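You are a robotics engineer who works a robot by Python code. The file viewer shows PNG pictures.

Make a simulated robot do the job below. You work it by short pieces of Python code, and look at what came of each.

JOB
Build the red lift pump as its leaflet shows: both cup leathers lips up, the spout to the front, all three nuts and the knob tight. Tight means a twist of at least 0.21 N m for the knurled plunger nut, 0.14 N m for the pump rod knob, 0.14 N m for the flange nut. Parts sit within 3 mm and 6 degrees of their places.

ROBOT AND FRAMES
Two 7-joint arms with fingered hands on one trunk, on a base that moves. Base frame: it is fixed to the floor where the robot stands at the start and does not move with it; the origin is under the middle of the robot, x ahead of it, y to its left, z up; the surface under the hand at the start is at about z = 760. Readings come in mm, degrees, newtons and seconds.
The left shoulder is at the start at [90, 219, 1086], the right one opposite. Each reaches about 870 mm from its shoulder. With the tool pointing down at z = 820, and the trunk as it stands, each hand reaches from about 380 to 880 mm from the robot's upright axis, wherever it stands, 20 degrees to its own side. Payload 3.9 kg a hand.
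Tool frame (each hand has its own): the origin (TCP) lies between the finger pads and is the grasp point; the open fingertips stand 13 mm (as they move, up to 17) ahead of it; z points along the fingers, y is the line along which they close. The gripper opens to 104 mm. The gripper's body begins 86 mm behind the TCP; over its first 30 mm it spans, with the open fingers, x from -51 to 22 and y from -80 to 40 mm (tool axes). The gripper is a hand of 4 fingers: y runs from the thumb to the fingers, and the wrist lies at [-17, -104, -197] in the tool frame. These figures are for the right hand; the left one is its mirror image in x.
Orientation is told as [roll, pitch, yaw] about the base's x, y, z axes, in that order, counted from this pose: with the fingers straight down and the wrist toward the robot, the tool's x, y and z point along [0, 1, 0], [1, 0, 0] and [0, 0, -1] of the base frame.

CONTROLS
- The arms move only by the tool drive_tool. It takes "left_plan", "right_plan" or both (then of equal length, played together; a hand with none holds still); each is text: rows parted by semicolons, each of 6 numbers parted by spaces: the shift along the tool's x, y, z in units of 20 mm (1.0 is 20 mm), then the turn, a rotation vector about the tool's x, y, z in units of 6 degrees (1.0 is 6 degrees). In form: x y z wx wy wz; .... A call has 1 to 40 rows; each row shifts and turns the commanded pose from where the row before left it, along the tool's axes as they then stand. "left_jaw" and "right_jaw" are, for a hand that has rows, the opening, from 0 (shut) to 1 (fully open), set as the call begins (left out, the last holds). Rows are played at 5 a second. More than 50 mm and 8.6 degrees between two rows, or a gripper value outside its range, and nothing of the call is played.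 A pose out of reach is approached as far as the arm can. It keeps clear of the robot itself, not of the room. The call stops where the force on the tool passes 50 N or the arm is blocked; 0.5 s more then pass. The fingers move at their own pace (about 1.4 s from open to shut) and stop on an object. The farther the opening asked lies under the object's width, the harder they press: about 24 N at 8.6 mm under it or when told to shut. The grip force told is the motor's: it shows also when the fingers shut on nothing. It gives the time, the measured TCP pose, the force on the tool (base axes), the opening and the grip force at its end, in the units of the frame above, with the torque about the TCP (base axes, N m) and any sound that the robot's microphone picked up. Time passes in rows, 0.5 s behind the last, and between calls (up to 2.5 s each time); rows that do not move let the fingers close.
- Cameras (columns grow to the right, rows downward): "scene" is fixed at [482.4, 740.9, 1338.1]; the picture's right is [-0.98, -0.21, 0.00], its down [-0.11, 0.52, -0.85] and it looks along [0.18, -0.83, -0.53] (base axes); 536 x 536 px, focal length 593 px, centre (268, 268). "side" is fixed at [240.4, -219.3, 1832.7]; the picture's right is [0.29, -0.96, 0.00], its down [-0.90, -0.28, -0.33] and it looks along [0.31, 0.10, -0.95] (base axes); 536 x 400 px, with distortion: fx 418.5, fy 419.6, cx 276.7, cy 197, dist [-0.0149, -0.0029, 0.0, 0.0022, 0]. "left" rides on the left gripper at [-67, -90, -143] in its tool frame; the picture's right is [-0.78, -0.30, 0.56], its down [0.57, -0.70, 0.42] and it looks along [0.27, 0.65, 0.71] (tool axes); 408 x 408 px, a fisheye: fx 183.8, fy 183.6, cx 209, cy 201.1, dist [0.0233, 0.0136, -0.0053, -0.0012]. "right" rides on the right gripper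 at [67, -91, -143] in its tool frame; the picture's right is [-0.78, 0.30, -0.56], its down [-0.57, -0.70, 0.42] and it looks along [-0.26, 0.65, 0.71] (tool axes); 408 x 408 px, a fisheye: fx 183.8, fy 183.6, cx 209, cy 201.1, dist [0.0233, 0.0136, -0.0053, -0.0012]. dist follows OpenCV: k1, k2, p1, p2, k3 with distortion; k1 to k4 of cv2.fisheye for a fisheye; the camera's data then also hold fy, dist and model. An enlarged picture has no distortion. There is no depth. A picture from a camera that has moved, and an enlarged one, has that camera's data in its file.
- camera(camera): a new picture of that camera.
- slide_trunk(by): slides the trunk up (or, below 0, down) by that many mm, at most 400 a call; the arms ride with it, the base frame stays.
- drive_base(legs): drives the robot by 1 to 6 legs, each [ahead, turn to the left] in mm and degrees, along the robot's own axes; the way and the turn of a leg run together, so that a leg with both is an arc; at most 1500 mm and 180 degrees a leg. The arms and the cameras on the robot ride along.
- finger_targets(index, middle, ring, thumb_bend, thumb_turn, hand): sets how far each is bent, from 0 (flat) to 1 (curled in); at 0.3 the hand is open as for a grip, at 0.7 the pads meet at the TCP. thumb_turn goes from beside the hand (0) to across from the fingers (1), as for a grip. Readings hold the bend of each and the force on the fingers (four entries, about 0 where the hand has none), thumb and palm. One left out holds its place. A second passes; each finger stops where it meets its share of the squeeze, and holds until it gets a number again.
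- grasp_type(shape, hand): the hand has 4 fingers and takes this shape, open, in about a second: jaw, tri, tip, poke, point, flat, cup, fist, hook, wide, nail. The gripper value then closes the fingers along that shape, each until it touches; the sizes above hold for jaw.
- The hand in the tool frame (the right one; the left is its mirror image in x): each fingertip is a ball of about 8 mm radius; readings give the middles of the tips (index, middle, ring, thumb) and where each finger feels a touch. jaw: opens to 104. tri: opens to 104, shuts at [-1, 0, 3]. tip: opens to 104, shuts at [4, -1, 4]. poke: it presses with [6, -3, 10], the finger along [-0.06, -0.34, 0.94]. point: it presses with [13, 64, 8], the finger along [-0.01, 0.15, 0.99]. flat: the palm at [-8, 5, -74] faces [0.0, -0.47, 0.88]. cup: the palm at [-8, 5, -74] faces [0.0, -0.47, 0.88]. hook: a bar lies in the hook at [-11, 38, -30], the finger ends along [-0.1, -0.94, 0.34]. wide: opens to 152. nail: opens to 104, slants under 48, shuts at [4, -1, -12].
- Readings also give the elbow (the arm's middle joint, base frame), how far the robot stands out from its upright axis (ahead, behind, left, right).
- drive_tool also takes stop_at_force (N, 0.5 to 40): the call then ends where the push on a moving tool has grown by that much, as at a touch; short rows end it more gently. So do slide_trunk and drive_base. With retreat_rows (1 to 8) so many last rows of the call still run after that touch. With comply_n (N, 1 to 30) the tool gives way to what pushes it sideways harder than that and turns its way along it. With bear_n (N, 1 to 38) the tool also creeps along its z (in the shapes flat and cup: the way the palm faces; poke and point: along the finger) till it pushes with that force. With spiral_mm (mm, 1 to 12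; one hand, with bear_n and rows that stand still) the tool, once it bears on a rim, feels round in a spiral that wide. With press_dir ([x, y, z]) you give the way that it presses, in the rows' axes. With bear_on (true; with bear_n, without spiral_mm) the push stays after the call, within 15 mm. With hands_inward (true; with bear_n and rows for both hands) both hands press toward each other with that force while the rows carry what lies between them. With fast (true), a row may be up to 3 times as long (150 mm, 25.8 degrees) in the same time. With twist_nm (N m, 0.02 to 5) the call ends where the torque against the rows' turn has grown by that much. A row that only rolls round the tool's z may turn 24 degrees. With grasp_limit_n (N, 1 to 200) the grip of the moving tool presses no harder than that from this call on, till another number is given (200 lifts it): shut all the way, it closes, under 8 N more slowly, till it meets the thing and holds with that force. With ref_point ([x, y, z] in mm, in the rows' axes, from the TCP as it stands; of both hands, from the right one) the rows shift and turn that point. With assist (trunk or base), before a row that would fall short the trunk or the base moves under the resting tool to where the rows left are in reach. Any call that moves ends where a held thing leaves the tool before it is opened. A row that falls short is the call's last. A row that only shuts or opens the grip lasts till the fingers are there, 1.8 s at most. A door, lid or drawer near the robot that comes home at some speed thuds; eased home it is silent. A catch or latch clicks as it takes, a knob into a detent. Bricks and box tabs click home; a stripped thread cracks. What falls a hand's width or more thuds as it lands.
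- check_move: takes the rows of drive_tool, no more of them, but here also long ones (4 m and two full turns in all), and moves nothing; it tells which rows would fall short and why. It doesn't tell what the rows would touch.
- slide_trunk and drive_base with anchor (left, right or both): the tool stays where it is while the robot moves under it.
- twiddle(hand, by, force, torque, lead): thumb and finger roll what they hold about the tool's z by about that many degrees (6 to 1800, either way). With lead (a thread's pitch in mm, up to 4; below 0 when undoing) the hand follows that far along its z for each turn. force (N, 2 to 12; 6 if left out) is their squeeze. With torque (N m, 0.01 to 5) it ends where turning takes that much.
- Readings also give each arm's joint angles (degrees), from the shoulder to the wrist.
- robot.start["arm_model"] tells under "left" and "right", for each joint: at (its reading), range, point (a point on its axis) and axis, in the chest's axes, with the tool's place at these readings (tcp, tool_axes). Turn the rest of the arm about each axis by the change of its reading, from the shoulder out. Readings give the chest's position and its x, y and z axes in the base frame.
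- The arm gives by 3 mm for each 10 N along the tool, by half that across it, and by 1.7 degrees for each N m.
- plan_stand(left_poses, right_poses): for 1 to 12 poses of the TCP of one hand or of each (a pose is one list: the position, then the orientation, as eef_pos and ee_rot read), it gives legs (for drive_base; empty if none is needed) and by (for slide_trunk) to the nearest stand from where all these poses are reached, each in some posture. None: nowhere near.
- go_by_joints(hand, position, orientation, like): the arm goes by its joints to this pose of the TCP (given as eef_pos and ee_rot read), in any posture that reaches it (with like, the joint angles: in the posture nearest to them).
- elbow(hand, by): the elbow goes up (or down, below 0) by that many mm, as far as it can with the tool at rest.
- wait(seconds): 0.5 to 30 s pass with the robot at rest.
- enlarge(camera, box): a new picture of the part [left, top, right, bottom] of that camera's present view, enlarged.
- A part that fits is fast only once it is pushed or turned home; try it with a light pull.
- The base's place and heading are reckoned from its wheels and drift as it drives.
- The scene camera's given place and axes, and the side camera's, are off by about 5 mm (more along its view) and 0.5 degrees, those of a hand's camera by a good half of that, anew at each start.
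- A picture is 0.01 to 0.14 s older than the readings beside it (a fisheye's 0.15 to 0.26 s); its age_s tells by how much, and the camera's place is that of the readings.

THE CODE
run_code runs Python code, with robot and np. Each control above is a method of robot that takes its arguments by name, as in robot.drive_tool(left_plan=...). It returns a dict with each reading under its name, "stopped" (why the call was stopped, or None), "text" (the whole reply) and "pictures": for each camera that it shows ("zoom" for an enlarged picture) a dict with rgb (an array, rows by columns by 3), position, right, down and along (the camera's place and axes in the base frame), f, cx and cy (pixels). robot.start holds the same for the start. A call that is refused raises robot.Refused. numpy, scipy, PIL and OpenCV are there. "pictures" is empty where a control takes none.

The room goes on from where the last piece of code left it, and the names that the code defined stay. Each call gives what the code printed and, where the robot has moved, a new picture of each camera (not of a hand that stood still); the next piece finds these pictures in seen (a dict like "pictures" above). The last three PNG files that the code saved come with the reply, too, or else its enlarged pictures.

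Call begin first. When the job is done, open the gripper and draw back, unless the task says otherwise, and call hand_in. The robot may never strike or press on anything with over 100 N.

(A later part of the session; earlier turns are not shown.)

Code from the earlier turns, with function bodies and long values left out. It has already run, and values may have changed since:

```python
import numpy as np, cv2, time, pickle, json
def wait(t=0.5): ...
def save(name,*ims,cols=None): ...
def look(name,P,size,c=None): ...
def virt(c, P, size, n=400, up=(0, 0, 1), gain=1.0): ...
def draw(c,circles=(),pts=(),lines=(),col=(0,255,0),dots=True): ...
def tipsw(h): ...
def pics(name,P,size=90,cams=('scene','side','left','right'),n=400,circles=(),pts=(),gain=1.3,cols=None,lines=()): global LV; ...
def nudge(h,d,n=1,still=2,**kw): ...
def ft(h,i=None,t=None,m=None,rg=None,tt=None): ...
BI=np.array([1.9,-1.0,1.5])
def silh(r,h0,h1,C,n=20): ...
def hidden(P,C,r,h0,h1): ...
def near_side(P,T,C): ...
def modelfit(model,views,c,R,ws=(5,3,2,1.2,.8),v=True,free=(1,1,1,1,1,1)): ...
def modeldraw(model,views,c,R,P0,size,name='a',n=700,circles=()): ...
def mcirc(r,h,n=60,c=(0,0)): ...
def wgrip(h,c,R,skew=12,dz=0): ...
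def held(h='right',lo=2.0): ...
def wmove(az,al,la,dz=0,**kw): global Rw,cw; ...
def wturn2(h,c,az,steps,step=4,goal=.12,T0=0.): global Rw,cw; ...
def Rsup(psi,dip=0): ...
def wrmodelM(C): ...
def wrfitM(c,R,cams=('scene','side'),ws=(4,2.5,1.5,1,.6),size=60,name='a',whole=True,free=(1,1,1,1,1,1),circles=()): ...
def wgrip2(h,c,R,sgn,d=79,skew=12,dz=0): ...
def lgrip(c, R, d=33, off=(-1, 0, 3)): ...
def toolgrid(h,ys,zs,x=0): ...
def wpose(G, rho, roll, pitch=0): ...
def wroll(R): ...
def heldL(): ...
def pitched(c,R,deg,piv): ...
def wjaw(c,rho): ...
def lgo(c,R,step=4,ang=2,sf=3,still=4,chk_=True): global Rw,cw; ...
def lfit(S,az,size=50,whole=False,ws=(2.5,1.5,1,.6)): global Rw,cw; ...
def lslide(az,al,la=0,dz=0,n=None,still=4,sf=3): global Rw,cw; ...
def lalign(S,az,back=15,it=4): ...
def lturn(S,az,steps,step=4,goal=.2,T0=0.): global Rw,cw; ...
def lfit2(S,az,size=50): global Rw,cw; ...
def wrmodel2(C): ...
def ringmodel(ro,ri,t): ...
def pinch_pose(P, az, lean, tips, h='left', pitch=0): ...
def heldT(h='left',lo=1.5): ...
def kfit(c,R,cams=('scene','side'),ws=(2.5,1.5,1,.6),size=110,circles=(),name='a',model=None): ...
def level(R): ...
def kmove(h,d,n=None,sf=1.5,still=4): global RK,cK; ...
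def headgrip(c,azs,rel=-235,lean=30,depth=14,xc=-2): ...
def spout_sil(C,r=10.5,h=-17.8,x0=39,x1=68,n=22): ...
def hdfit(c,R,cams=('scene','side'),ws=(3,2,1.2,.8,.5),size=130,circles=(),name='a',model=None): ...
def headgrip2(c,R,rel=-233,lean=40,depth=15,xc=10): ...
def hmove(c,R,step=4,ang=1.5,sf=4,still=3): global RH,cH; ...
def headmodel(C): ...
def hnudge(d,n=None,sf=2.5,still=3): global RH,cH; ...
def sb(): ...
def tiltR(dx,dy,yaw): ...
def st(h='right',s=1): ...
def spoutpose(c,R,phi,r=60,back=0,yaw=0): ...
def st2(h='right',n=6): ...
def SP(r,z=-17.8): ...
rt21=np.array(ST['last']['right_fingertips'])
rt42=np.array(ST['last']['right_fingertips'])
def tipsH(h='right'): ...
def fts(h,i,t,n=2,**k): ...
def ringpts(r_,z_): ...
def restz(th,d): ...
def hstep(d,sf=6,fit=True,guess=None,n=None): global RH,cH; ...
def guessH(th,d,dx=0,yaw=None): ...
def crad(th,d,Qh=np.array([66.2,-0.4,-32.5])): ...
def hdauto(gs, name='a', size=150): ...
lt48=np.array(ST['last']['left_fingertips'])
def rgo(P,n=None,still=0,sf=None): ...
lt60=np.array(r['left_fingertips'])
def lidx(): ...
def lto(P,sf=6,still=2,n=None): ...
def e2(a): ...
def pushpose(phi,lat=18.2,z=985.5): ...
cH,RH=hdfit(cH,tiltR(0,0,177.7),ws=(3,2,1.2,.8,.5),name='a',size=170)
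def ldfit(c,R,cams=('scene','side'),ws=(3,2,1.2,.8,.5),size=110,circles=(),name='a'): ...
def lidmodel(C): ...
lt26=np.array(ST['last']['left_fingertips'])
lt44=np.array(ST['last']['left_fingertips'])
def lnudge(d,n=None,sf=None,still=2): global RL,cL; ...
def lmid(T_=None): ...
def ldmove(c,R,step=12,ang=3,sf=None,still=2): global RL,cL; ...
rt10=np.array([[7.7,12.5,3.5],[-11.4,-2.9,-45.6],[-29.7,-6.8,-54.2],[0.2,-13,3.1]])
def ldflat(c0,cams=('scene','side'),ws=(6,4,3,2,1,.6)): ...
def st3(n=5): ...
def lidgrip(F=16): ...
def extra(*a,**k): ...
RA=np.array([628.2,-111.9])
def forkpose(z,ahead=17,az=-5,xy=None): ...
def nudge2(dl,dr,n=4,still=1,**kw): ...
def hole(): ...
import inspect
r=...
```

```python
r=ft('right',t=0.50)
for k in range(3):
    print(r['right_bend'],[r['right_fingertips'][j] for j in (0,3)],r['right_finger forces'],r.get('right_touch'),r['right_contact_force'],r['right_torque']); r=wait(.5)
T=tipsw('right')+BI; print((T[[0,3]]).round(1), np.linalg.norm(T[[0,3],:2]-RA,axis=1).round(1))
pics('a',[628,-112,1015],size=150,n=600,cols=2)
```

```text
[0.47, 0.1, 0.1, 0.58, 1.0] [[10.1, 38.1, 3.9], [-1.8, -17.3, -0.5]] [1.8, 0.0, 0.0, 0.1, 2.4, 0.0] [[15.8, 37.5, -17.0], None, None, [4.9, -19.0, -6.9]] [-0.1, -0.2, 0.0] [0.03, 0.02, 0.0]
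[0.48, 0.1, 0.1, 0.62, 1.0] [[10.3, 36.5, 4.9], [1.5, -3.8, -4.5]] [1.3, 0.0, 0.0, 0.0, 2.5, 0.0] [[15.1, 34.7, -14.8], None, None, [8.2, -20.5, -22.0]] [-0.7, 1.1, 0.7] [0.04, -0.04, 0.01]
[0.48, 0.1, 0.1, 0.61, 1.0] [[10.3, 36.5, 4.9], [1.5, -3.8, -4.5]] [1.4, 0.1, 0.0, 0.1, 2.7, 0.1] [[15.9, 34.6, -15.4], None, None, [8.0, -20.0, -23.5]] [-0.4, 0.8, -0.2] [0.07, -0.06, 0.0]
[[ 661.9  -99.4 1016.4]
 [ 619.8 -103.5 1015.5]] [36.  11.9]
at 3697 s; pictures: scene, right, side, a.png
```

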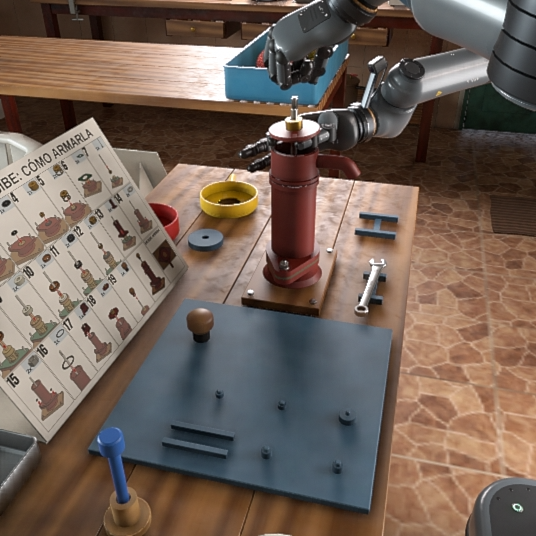

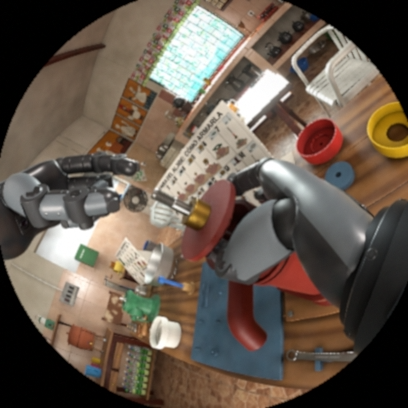

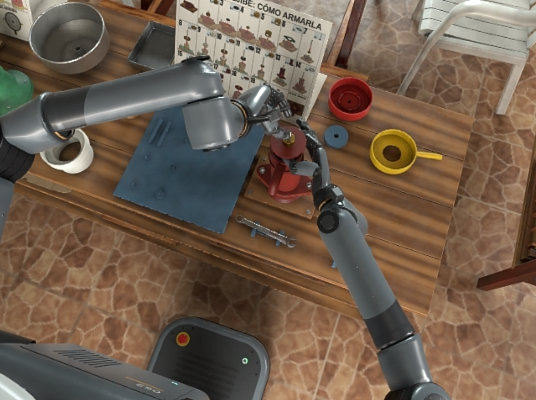

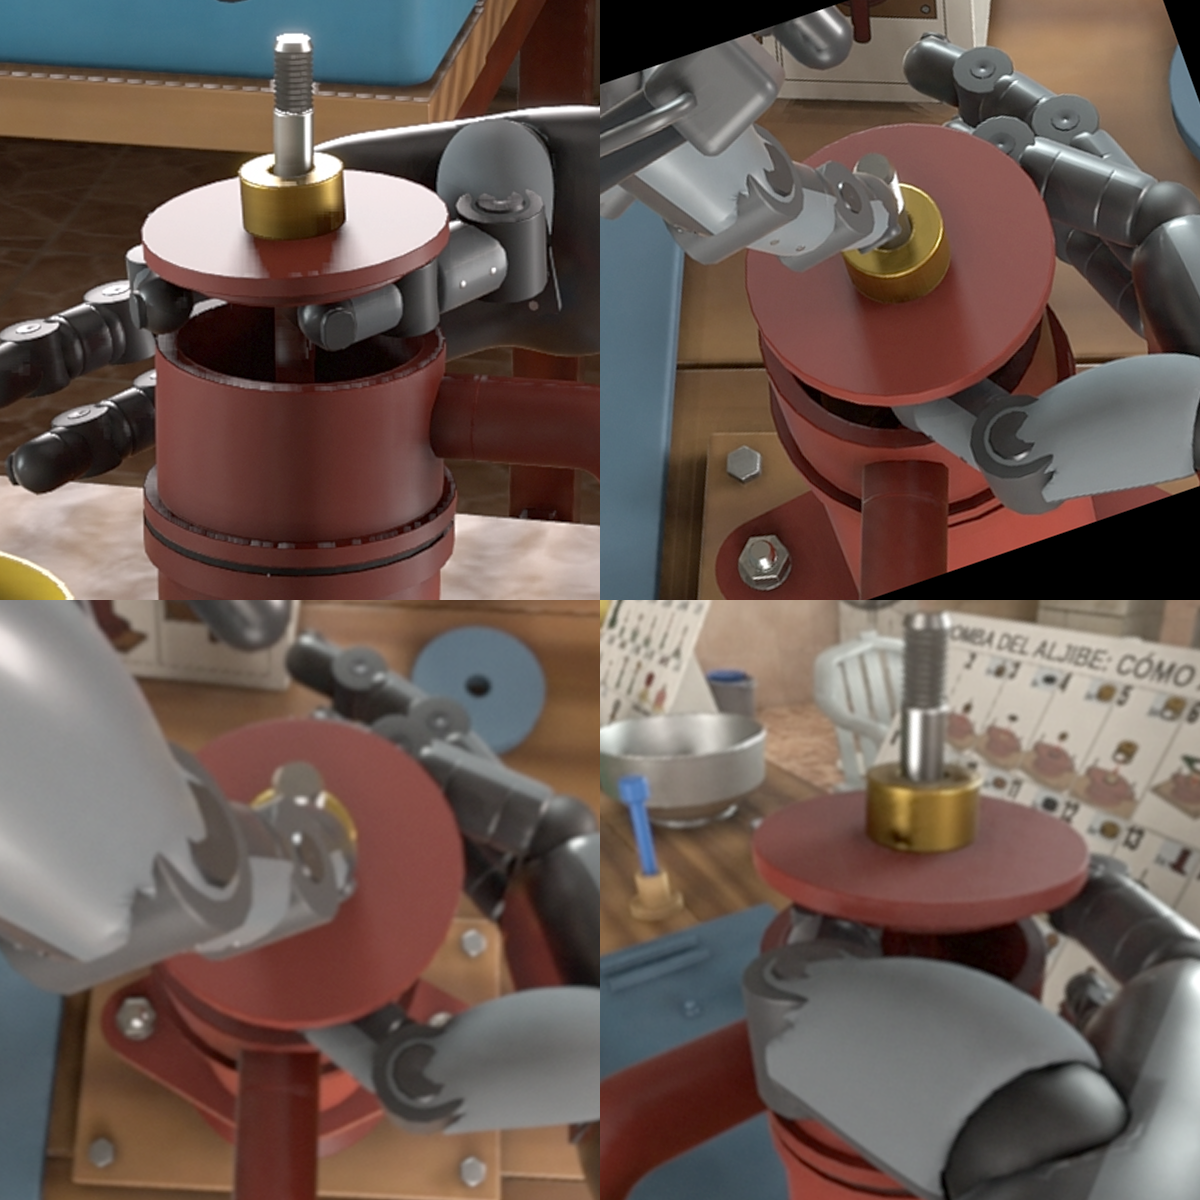

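```python
r=ft('right',i=0.37,t=0.32)
for k in range(3):
    print(r['right_bend'],[r['right_fingertips'][j] for j in (0,3)],r['right_finger forces'],r.get('right_touch'),r['right_contact_force'],r['right_torque'], [l for l in r['text'].split('\n') if 'sound' in l.lower() or 'heard' in l.lower()]); r=wait(.5)
T=tipsw('right')+BI; print((T[[0,3]]).round(1), np.linalg.norm(T[[0,3],:2]-RA,axis=1).round(1))
pics('a',[628,-112,1015],size=150,n=600,cols=2)
```

```text
[0.37, 0.1, 0.1, 0.35, 1.0] [[11.1, 49.0, 3.9], [-8.7, -55.8, 1.3]] [0.0, 0.0, 0.0, 0.0, 0.0, 0.0] None [0.2, -0.2, 0.5] [0.02, 0.03, -0.01] []
[0.37, 0.1, 0.1, 0.35, 1.0] [[11.1, 49.0, 3.9], [-8.7, -55.8, 1.3]] [0.1, 0.0, 0.1, 0.1, 0.0, 0.0] None [-0.2, 0.3, -0.2] [0.0, 0.0, 0.02] []
[0.37, 0.1, 0.1, 0.35, 1.0] [[11.1, 49.0, 3.9], [-8.7, -55.8, 1.3]] [0.0, 0.1, 0.1, 0.0, 0.0, 0.0] None [-0.5, 0.3, 0.4] [0.02, 0.01, -0.04] []
[[ 674.1 -101.9 1014.8]
 [ 568.   -91.  1015.4]] [47.  63.7]
at 3701 s; pictures: scene, right, side, a.png
```

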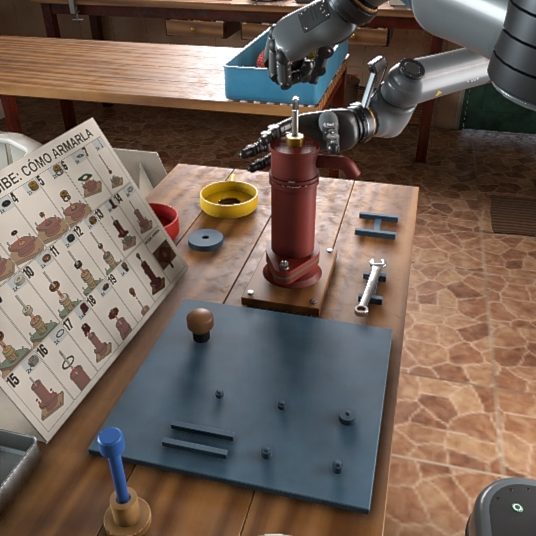

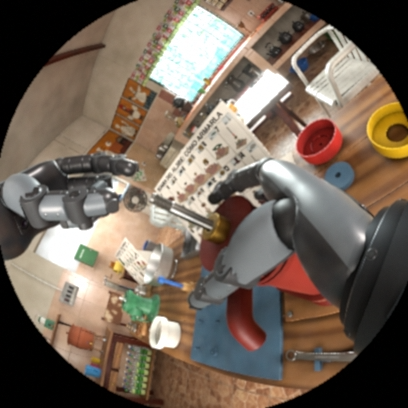

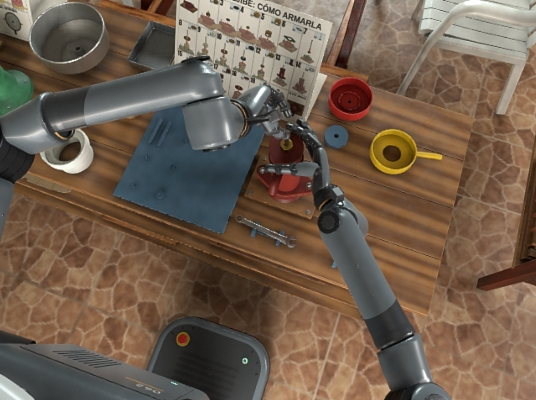

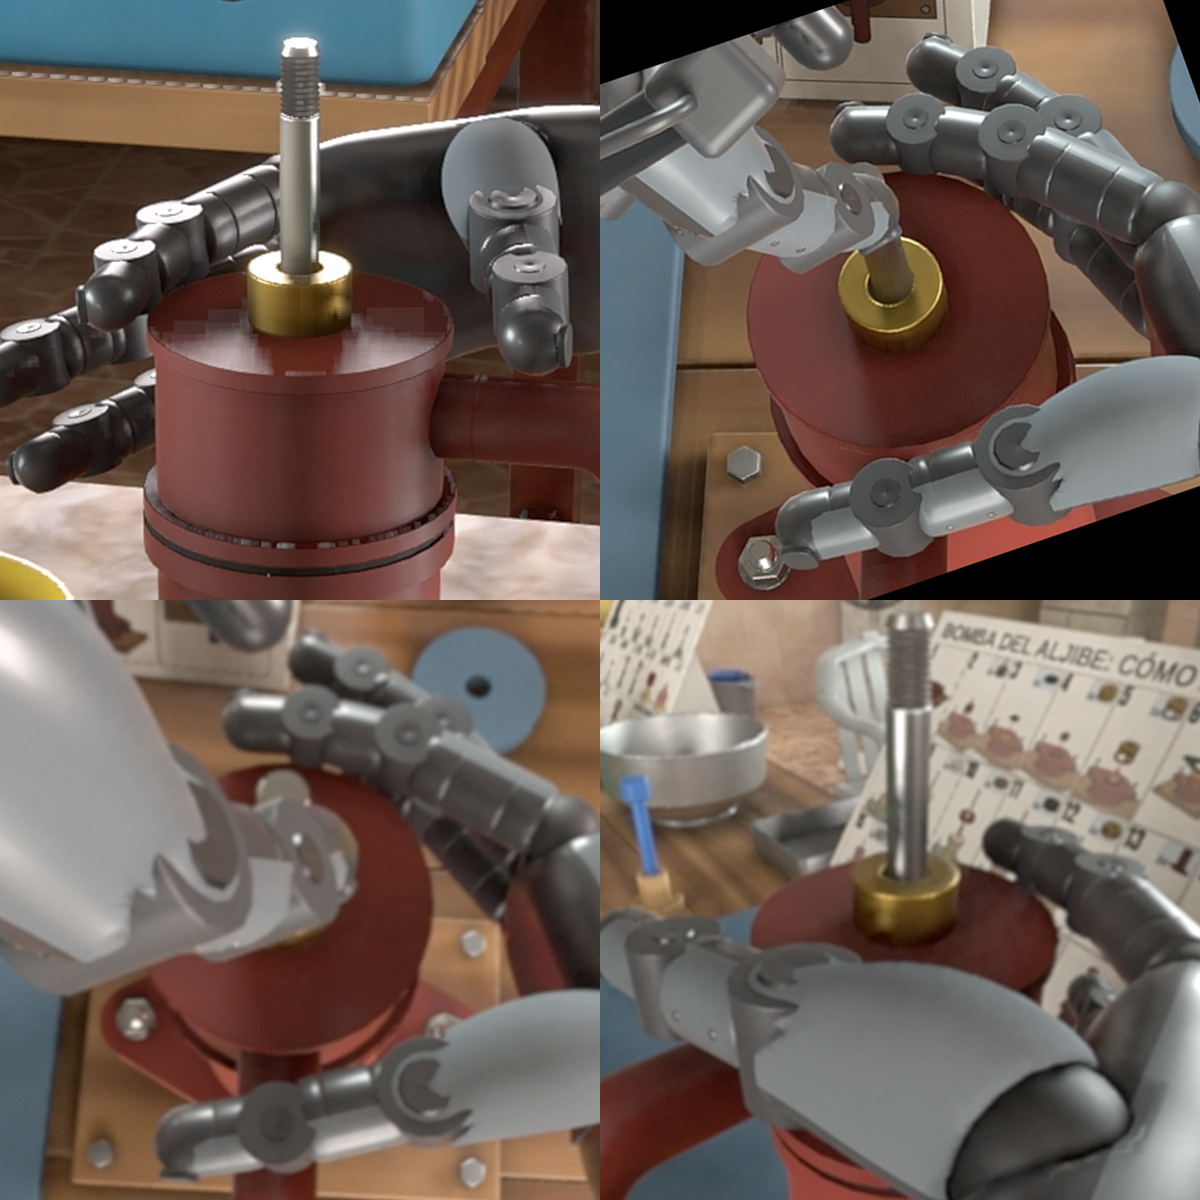

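```python
r=nudge('right',[3,0,8],n=3,still=0,stop_at_force=5); print(r['stopped'])
r=nudge('right',[0,-40,10],n=6,still=0,stop_at_force=5); print(r['stopped'])
r=nudge('right',[-5,-70,20],n=4,still=1); print(r['stopped'])
r=nudge('left',[0,20,25],n=2,still=0); r=nudge('left',[10,100,0],n=4,still=1); print(r['stopped'],r['left_eef_pos'])
cL,RL=ldfit(np.array([627.9,-110.6,1010.3]),np.eye(3),name='a')
print(cL,RL[:,2])
cH,RH=hdfit(cH,RH,name='b')
```

```text
None
None
None
None [634.1, 15.0, 1134.3]
fit c [ 627.92 -110.68 1010.41] tilt(dx,dy deg) [ 0.1  -0.29] yaw -0.0 n 393 med 0.1
[ 627.92 -110.68 1010.41] [ 0.   -0.01  1.  ]
fit c [ 627.92 -110.27 1005.34] tilt(dx,dy deg) [-0.11  0.7 ] yaw 178.99 n 408 med 0.1
at 3708 s; pictures: scene, right, left, side, a.png, b.png
```

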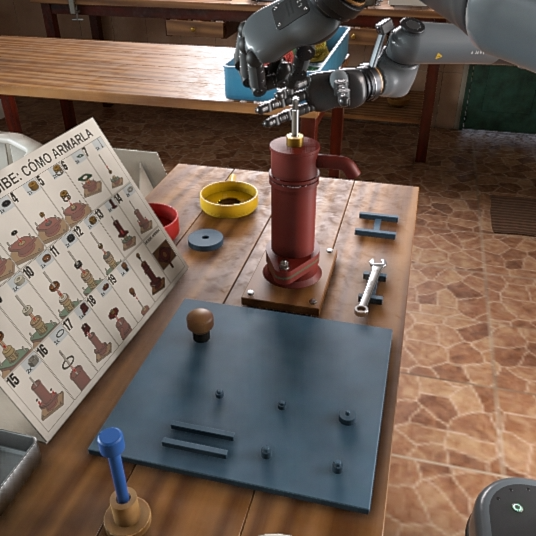

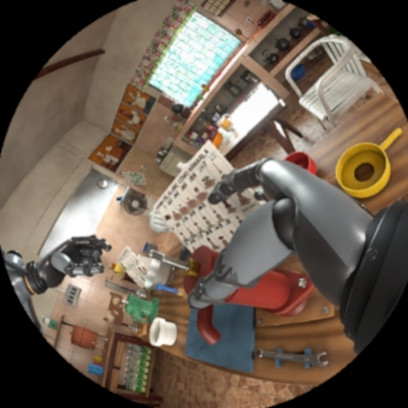

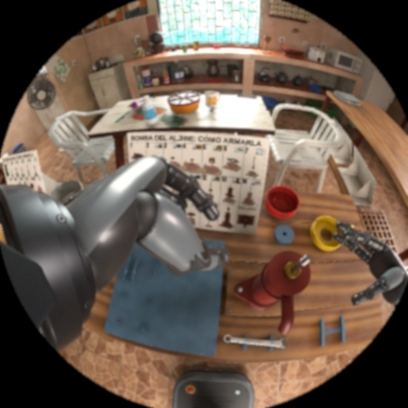

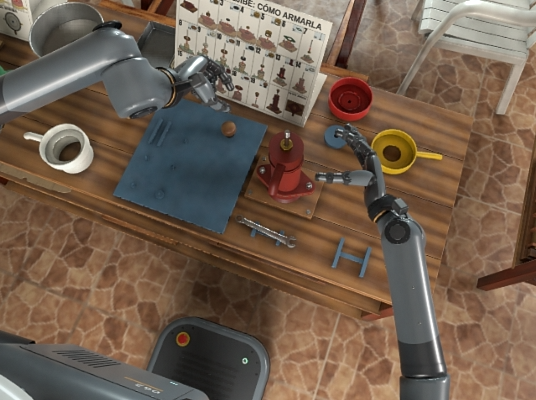

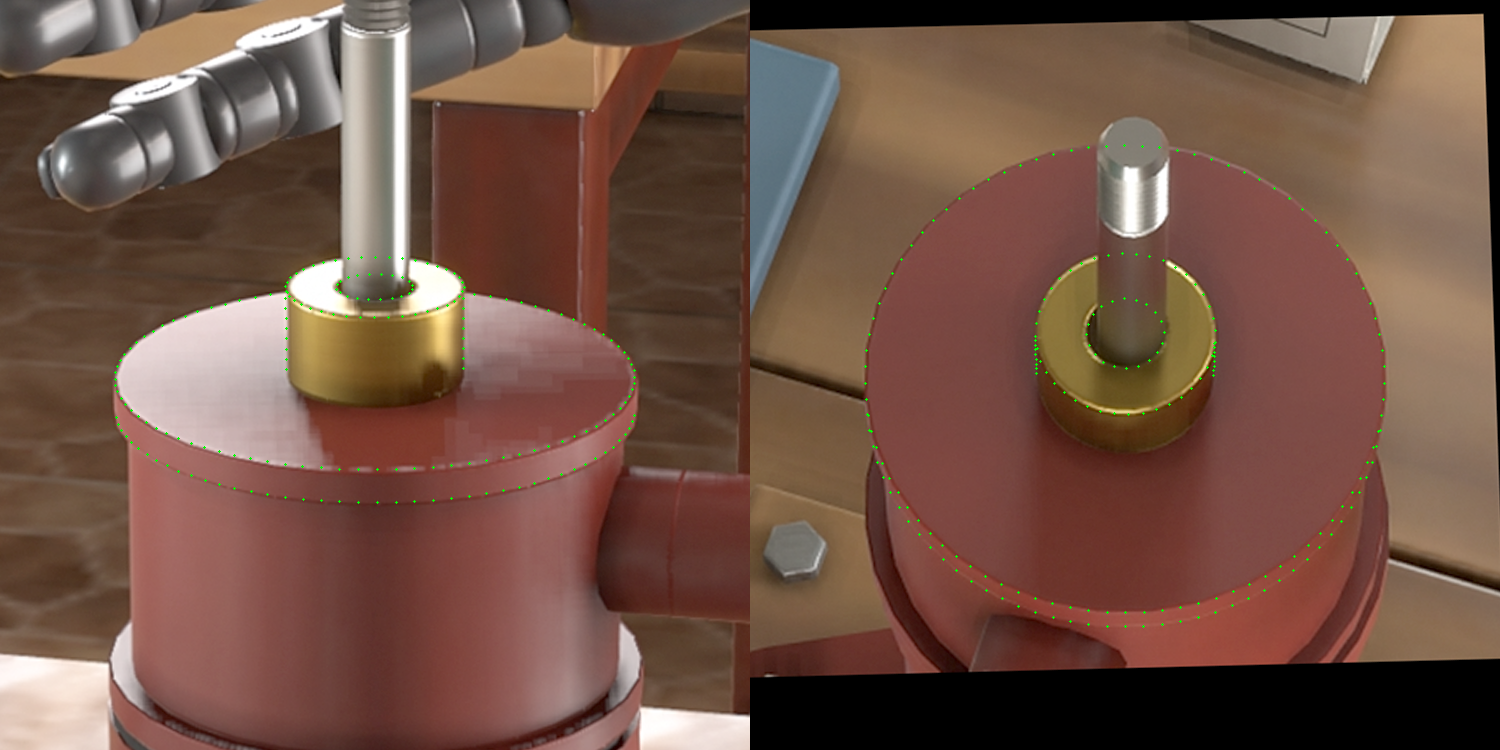

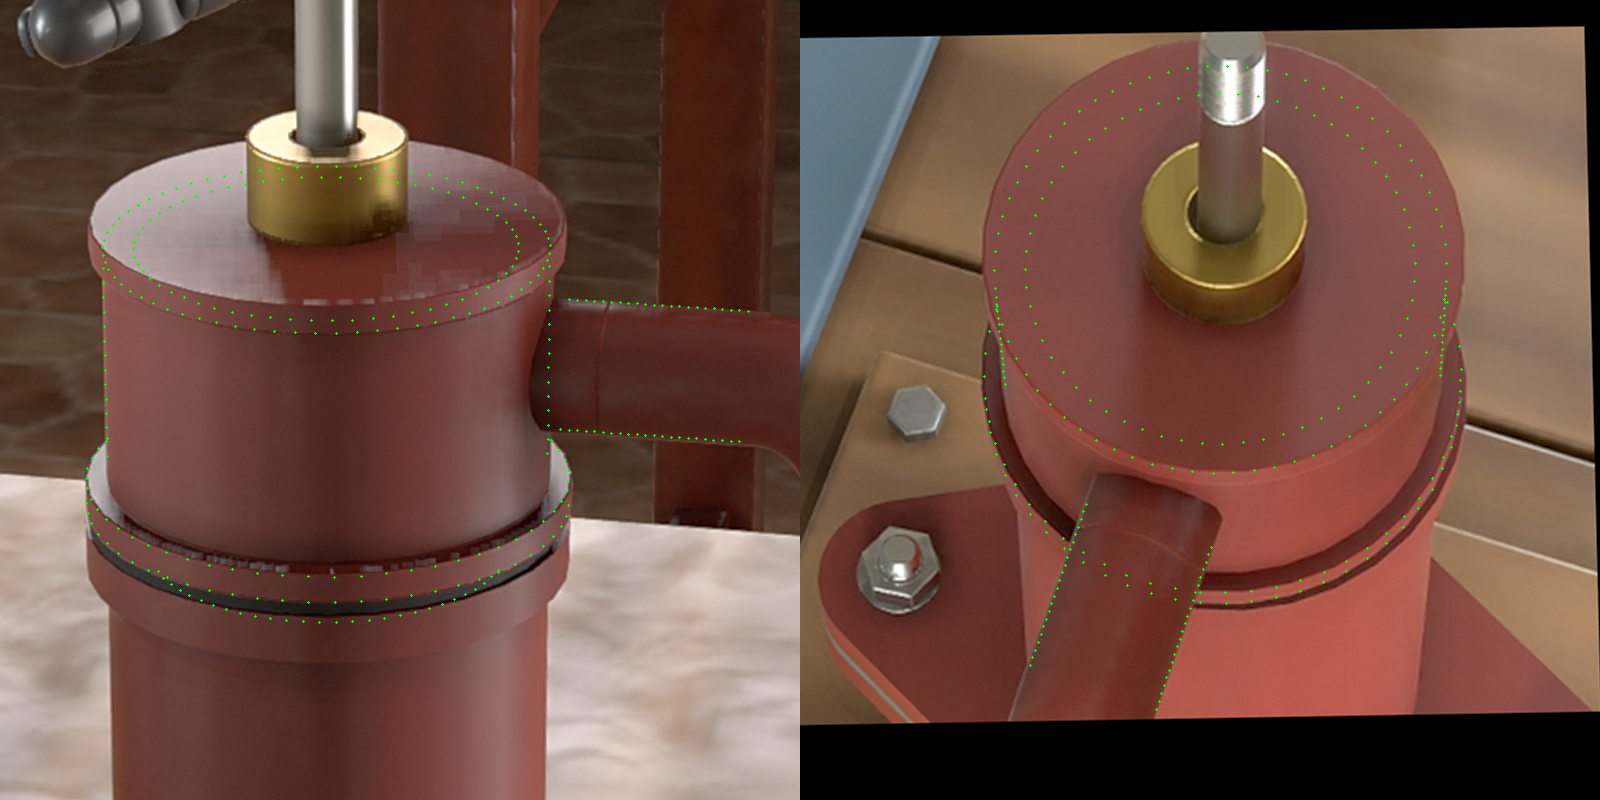

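```python
from PIL import Image
z=robot.enlarge(camera='scene',box=[90,215,190,345])['pictures']['zoom']['rgb']
z2=robot.enlarge(camera='side',box=[235,40,335,130])['pictures']['zoom']['rgb']
z3=robot.enlarge(camera='scene',box=[170,295,230,355])['pictures']['zoom']['rgb']
for n_,zz in (('a',z),('b',z2),('c',z3)):
    im=Image.fromarray(np.array(zz,np.uint8)); im=im.resize((im.width*2,im.height*2),Image.LANCZOS); im.save(n_+'.png'); print(im.size)
```

```text
(1072, 1072)
(1072, 792)
(1072, 1072)
at 3708 s; pictures: a.png, b.png, c.png
```

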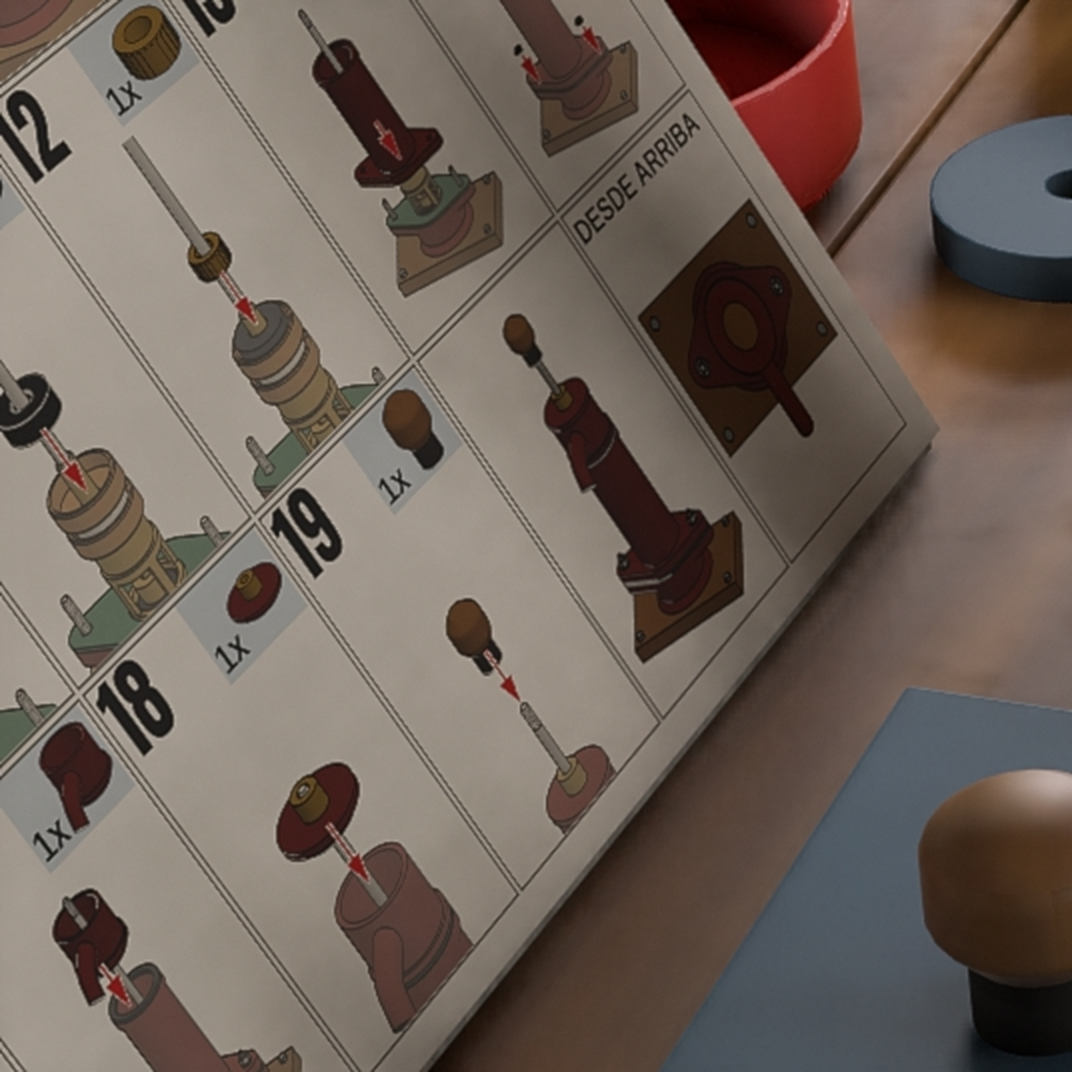

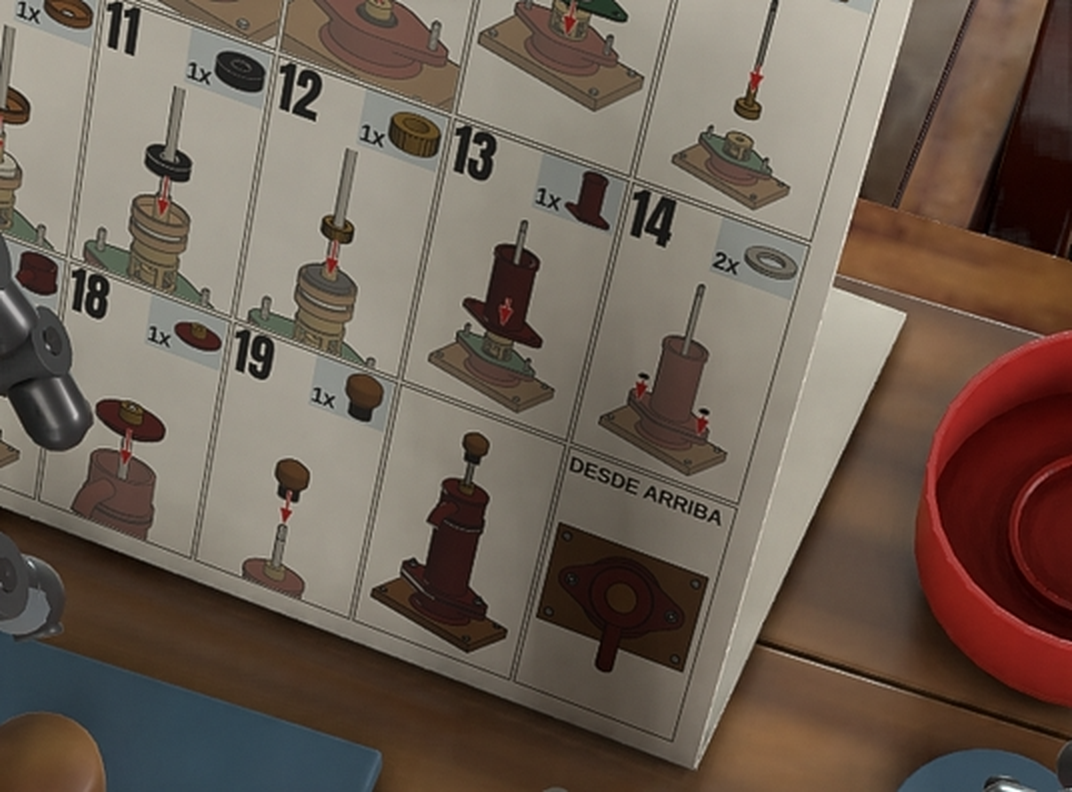

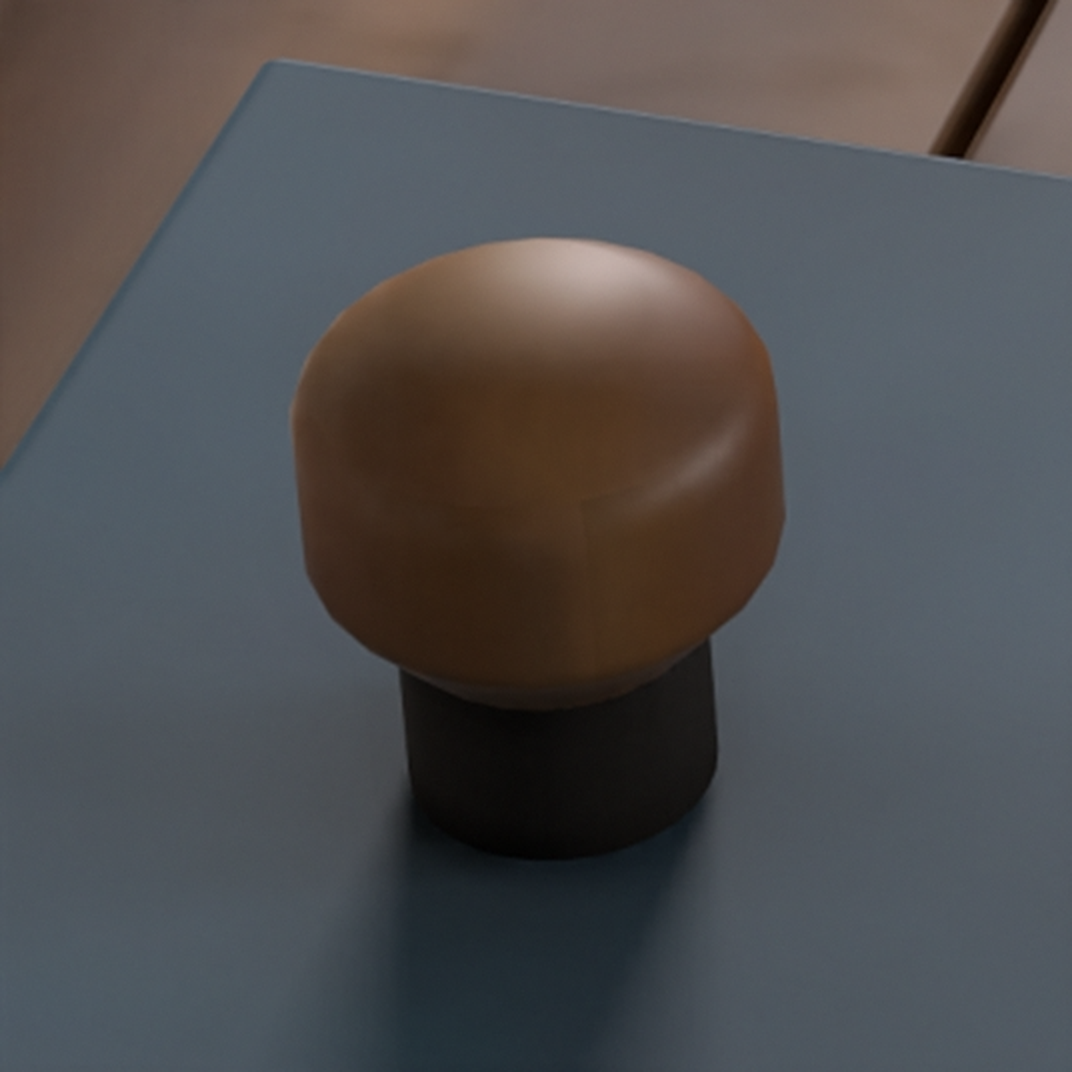

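```python
print(lt26,lt44,lt48,lt60,rt10,rt21,rt42,sep='\n')
pics('a',[731,81,797],size=70,n=700,cams=('scene','side'),circles=[([731,81,773.3],12.5),([731,81,800],20),([731,81,812],20)])
```

```text
[[ -8.9  19.6   4. ]
 [ 10.9  -2.9 -45.4]
 [ 29.8  -6.3 -53.9]
 [  0.  -22.    3.1]]
[[ -8.8  28.7   4.5]
 [ 10.9  -2.9 -45.4]
 [ 29.8  -6.3 -53.9]
 [  0.3 -31.2   2.6]]
[[ -9.3  29.9   5.1]
 [ 10.4  -4.  -45.6]
 [ 29.8  -6.3 -53.9]
 [  0.1 -31.8   2.9]]
[[-10.   37.3   4.3]
 [ 10.4  -4.  -45.6]
 [ 29.8  -6.3 -53.9]
 [  0.  -37.7   2.9]]
[[  7.7  12.5   3.5]
 [-11.4  -2.9 -45.6]
 [-29.7  -6.8 -54.2]
 [  0.2 -13.    3.1]]
[[  8.3  17.4   3.5]
 [-11.4  -2.9 -45.6]
 [-29.7  -6.8 -54.2]
 [ -0.1 -18.8   3.1]]
[[  8.5  27.5   4. ]
 [-11.4  -2.9 -45.6]
 [-29.7  -6.8 -54.2]
 [  0.  -29.5   3.1]]
at 3708 s; pictures: a.png
```

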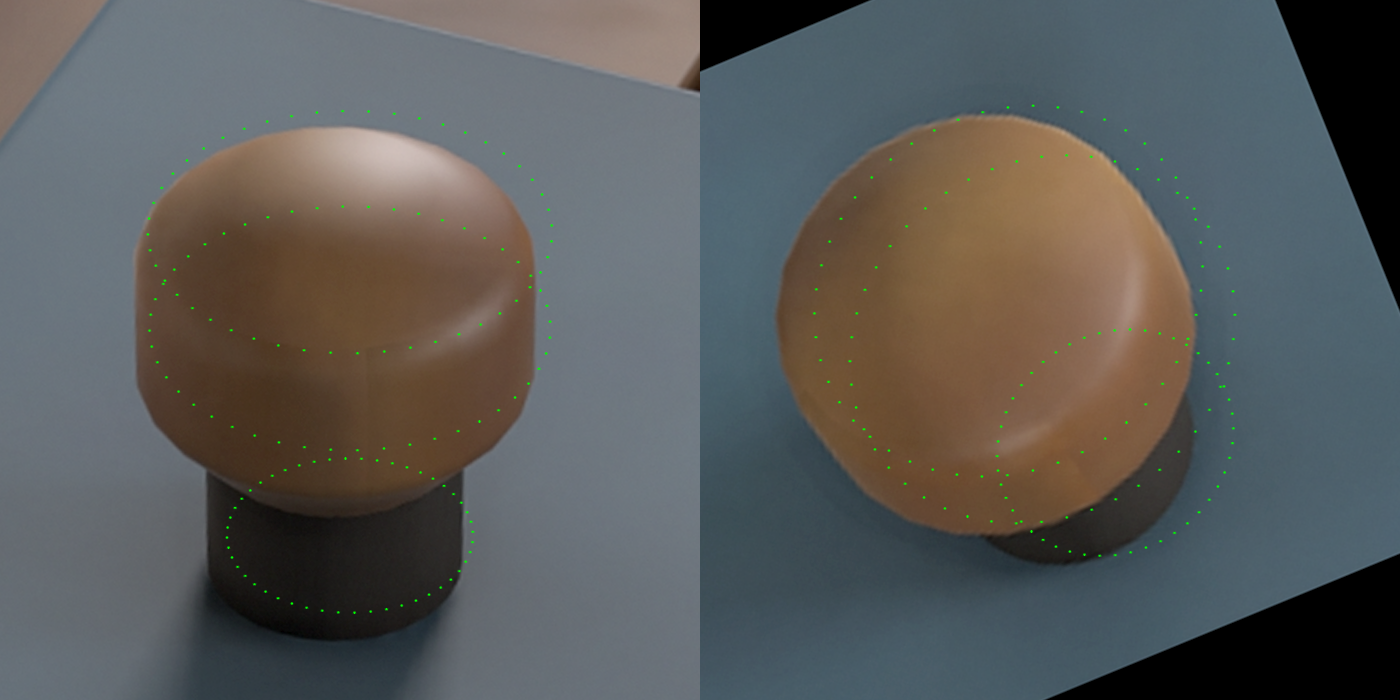

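```python
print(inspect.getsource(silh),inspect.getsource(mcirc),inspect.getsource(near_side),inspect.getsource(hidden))
VK=[look(k,[732,85,795],80) for k in ('scene','side')]
def knobdraw(c,prof,V=VK,size=70,R=np.eye(3),name='a'):
    ims=[]
    for V_ in V:
        v=virt(V_,np.array(c)+R@[0,0,22],size,750,gain=1.7); ims.append(draw(v,[(np.array(c)+R@[0,0,z],r,R[:,2]) for r,z in prof]))
    save(name,*ims)
knobdraw([731.6,85.5,773.3],[(13,0),(20,26),(20,38)])
```

```text
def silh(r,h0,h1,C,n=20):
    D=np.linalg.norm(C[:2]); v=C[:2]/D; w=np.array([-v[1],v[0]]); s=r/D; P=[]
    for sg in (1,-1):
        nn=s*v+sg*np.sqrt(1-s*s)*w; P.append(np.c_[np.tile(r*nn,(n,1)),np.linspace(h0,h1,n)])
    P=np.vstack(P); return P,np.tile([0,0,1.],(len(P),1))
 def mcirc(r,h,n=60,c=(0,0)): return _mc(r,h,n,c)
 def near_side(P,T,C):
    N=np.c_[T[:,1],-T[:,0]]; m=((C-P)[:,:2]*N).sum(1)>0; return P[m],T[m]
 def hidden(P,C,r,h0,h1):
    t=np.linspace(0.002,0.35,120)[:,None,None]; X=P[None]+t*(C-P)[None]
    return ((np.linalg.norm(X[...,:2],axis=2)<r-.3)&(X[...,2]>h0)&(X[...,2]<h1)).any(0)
at 3708 s; pictures: a.png
```

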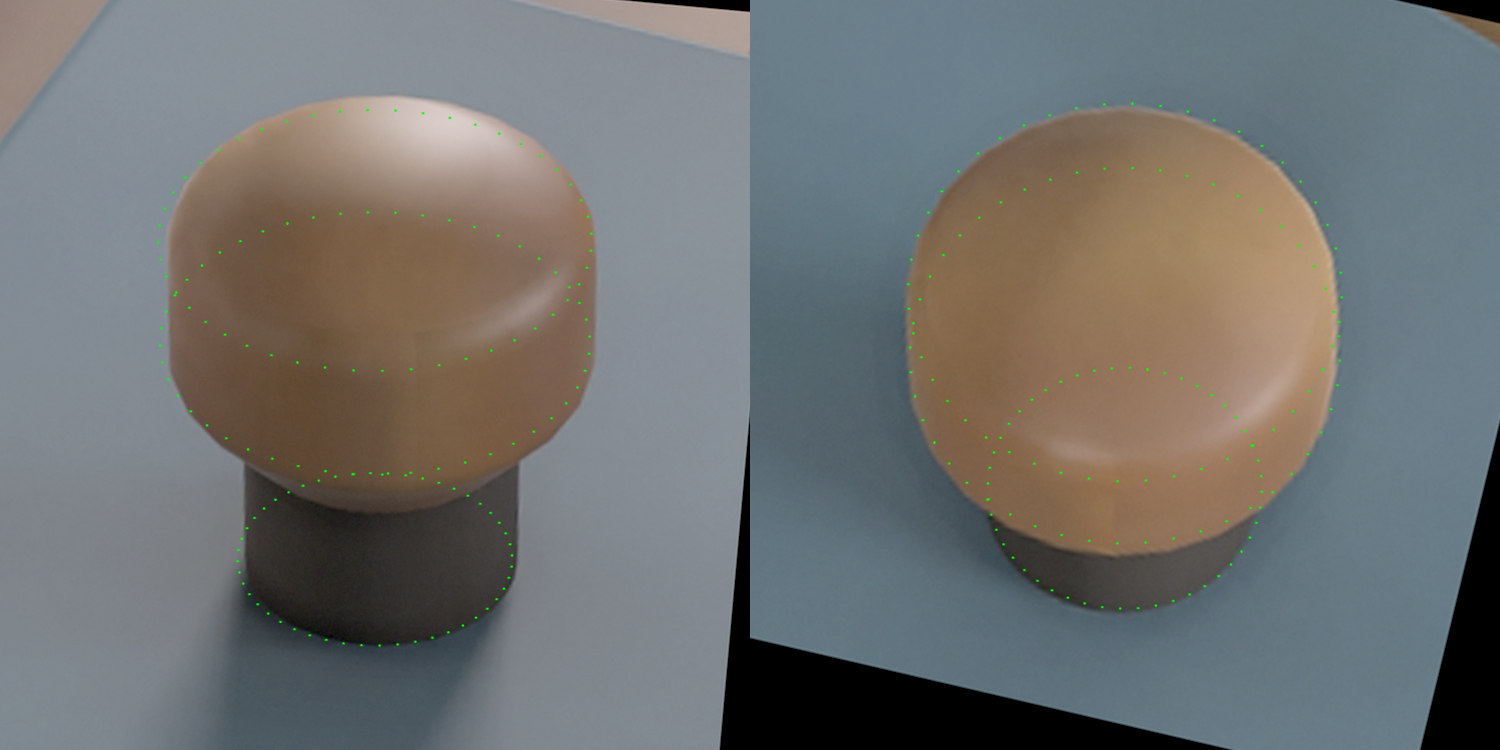

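```python
def knobmodel(C):
    L=[near_side(*mcirc(12.9,0,50),C),silh(12.9,1,8,C,8),silh(19.9,25,35,C,14)]
    el=np.degrees(np.arctan2(C[2],np.linalg.norm(C[:2])))
    if el>50: 
        P,T=mcirc(19.9,23.5,60); L=[near_side(*mcirc(12.9,0,50),C),near_side(P,T,C),silh(19.9,25,35,C,8)]
        P,T=mcirc(19.9,37,60); N=np.c_[T[:,1],-T[:,0]]; m=((C-P)[:,:2]*N).sum(1)<0; L.append((P[m],T[m]))
        P,T=L[0]; k=~hidden(P,C,19.9,23.5,37); L[0]=(P[k],T[k])
    return np.vstack([l[0] for l in L]),np.vstack([l[1] for l in L])
cK,RK=modelfit(knobmodel,VK,[731.3,85.3,773.3],np.eye(3),(2,1.2,.8,.5),free=(1,1,1,0,0,0))
modeldraw(knobmodel,VK,cK,RK,cK+[0,0,22],70,name='a',n=750)
r=wait(.5); print(r['left_joint angles'] if 'left_joint angles' in r else [k for k in r.keys()])
```

```text
fit c [731.01  85.54 773.56] tilt(dx,dy deg) [0. 0.] yaw 0.0 n 167 med 0.08
[80.3, 56.6, -59.0, 93.1, -111.9, 67.4, -90.2]
at 3708 s; pictures: scene, side, a.png
```

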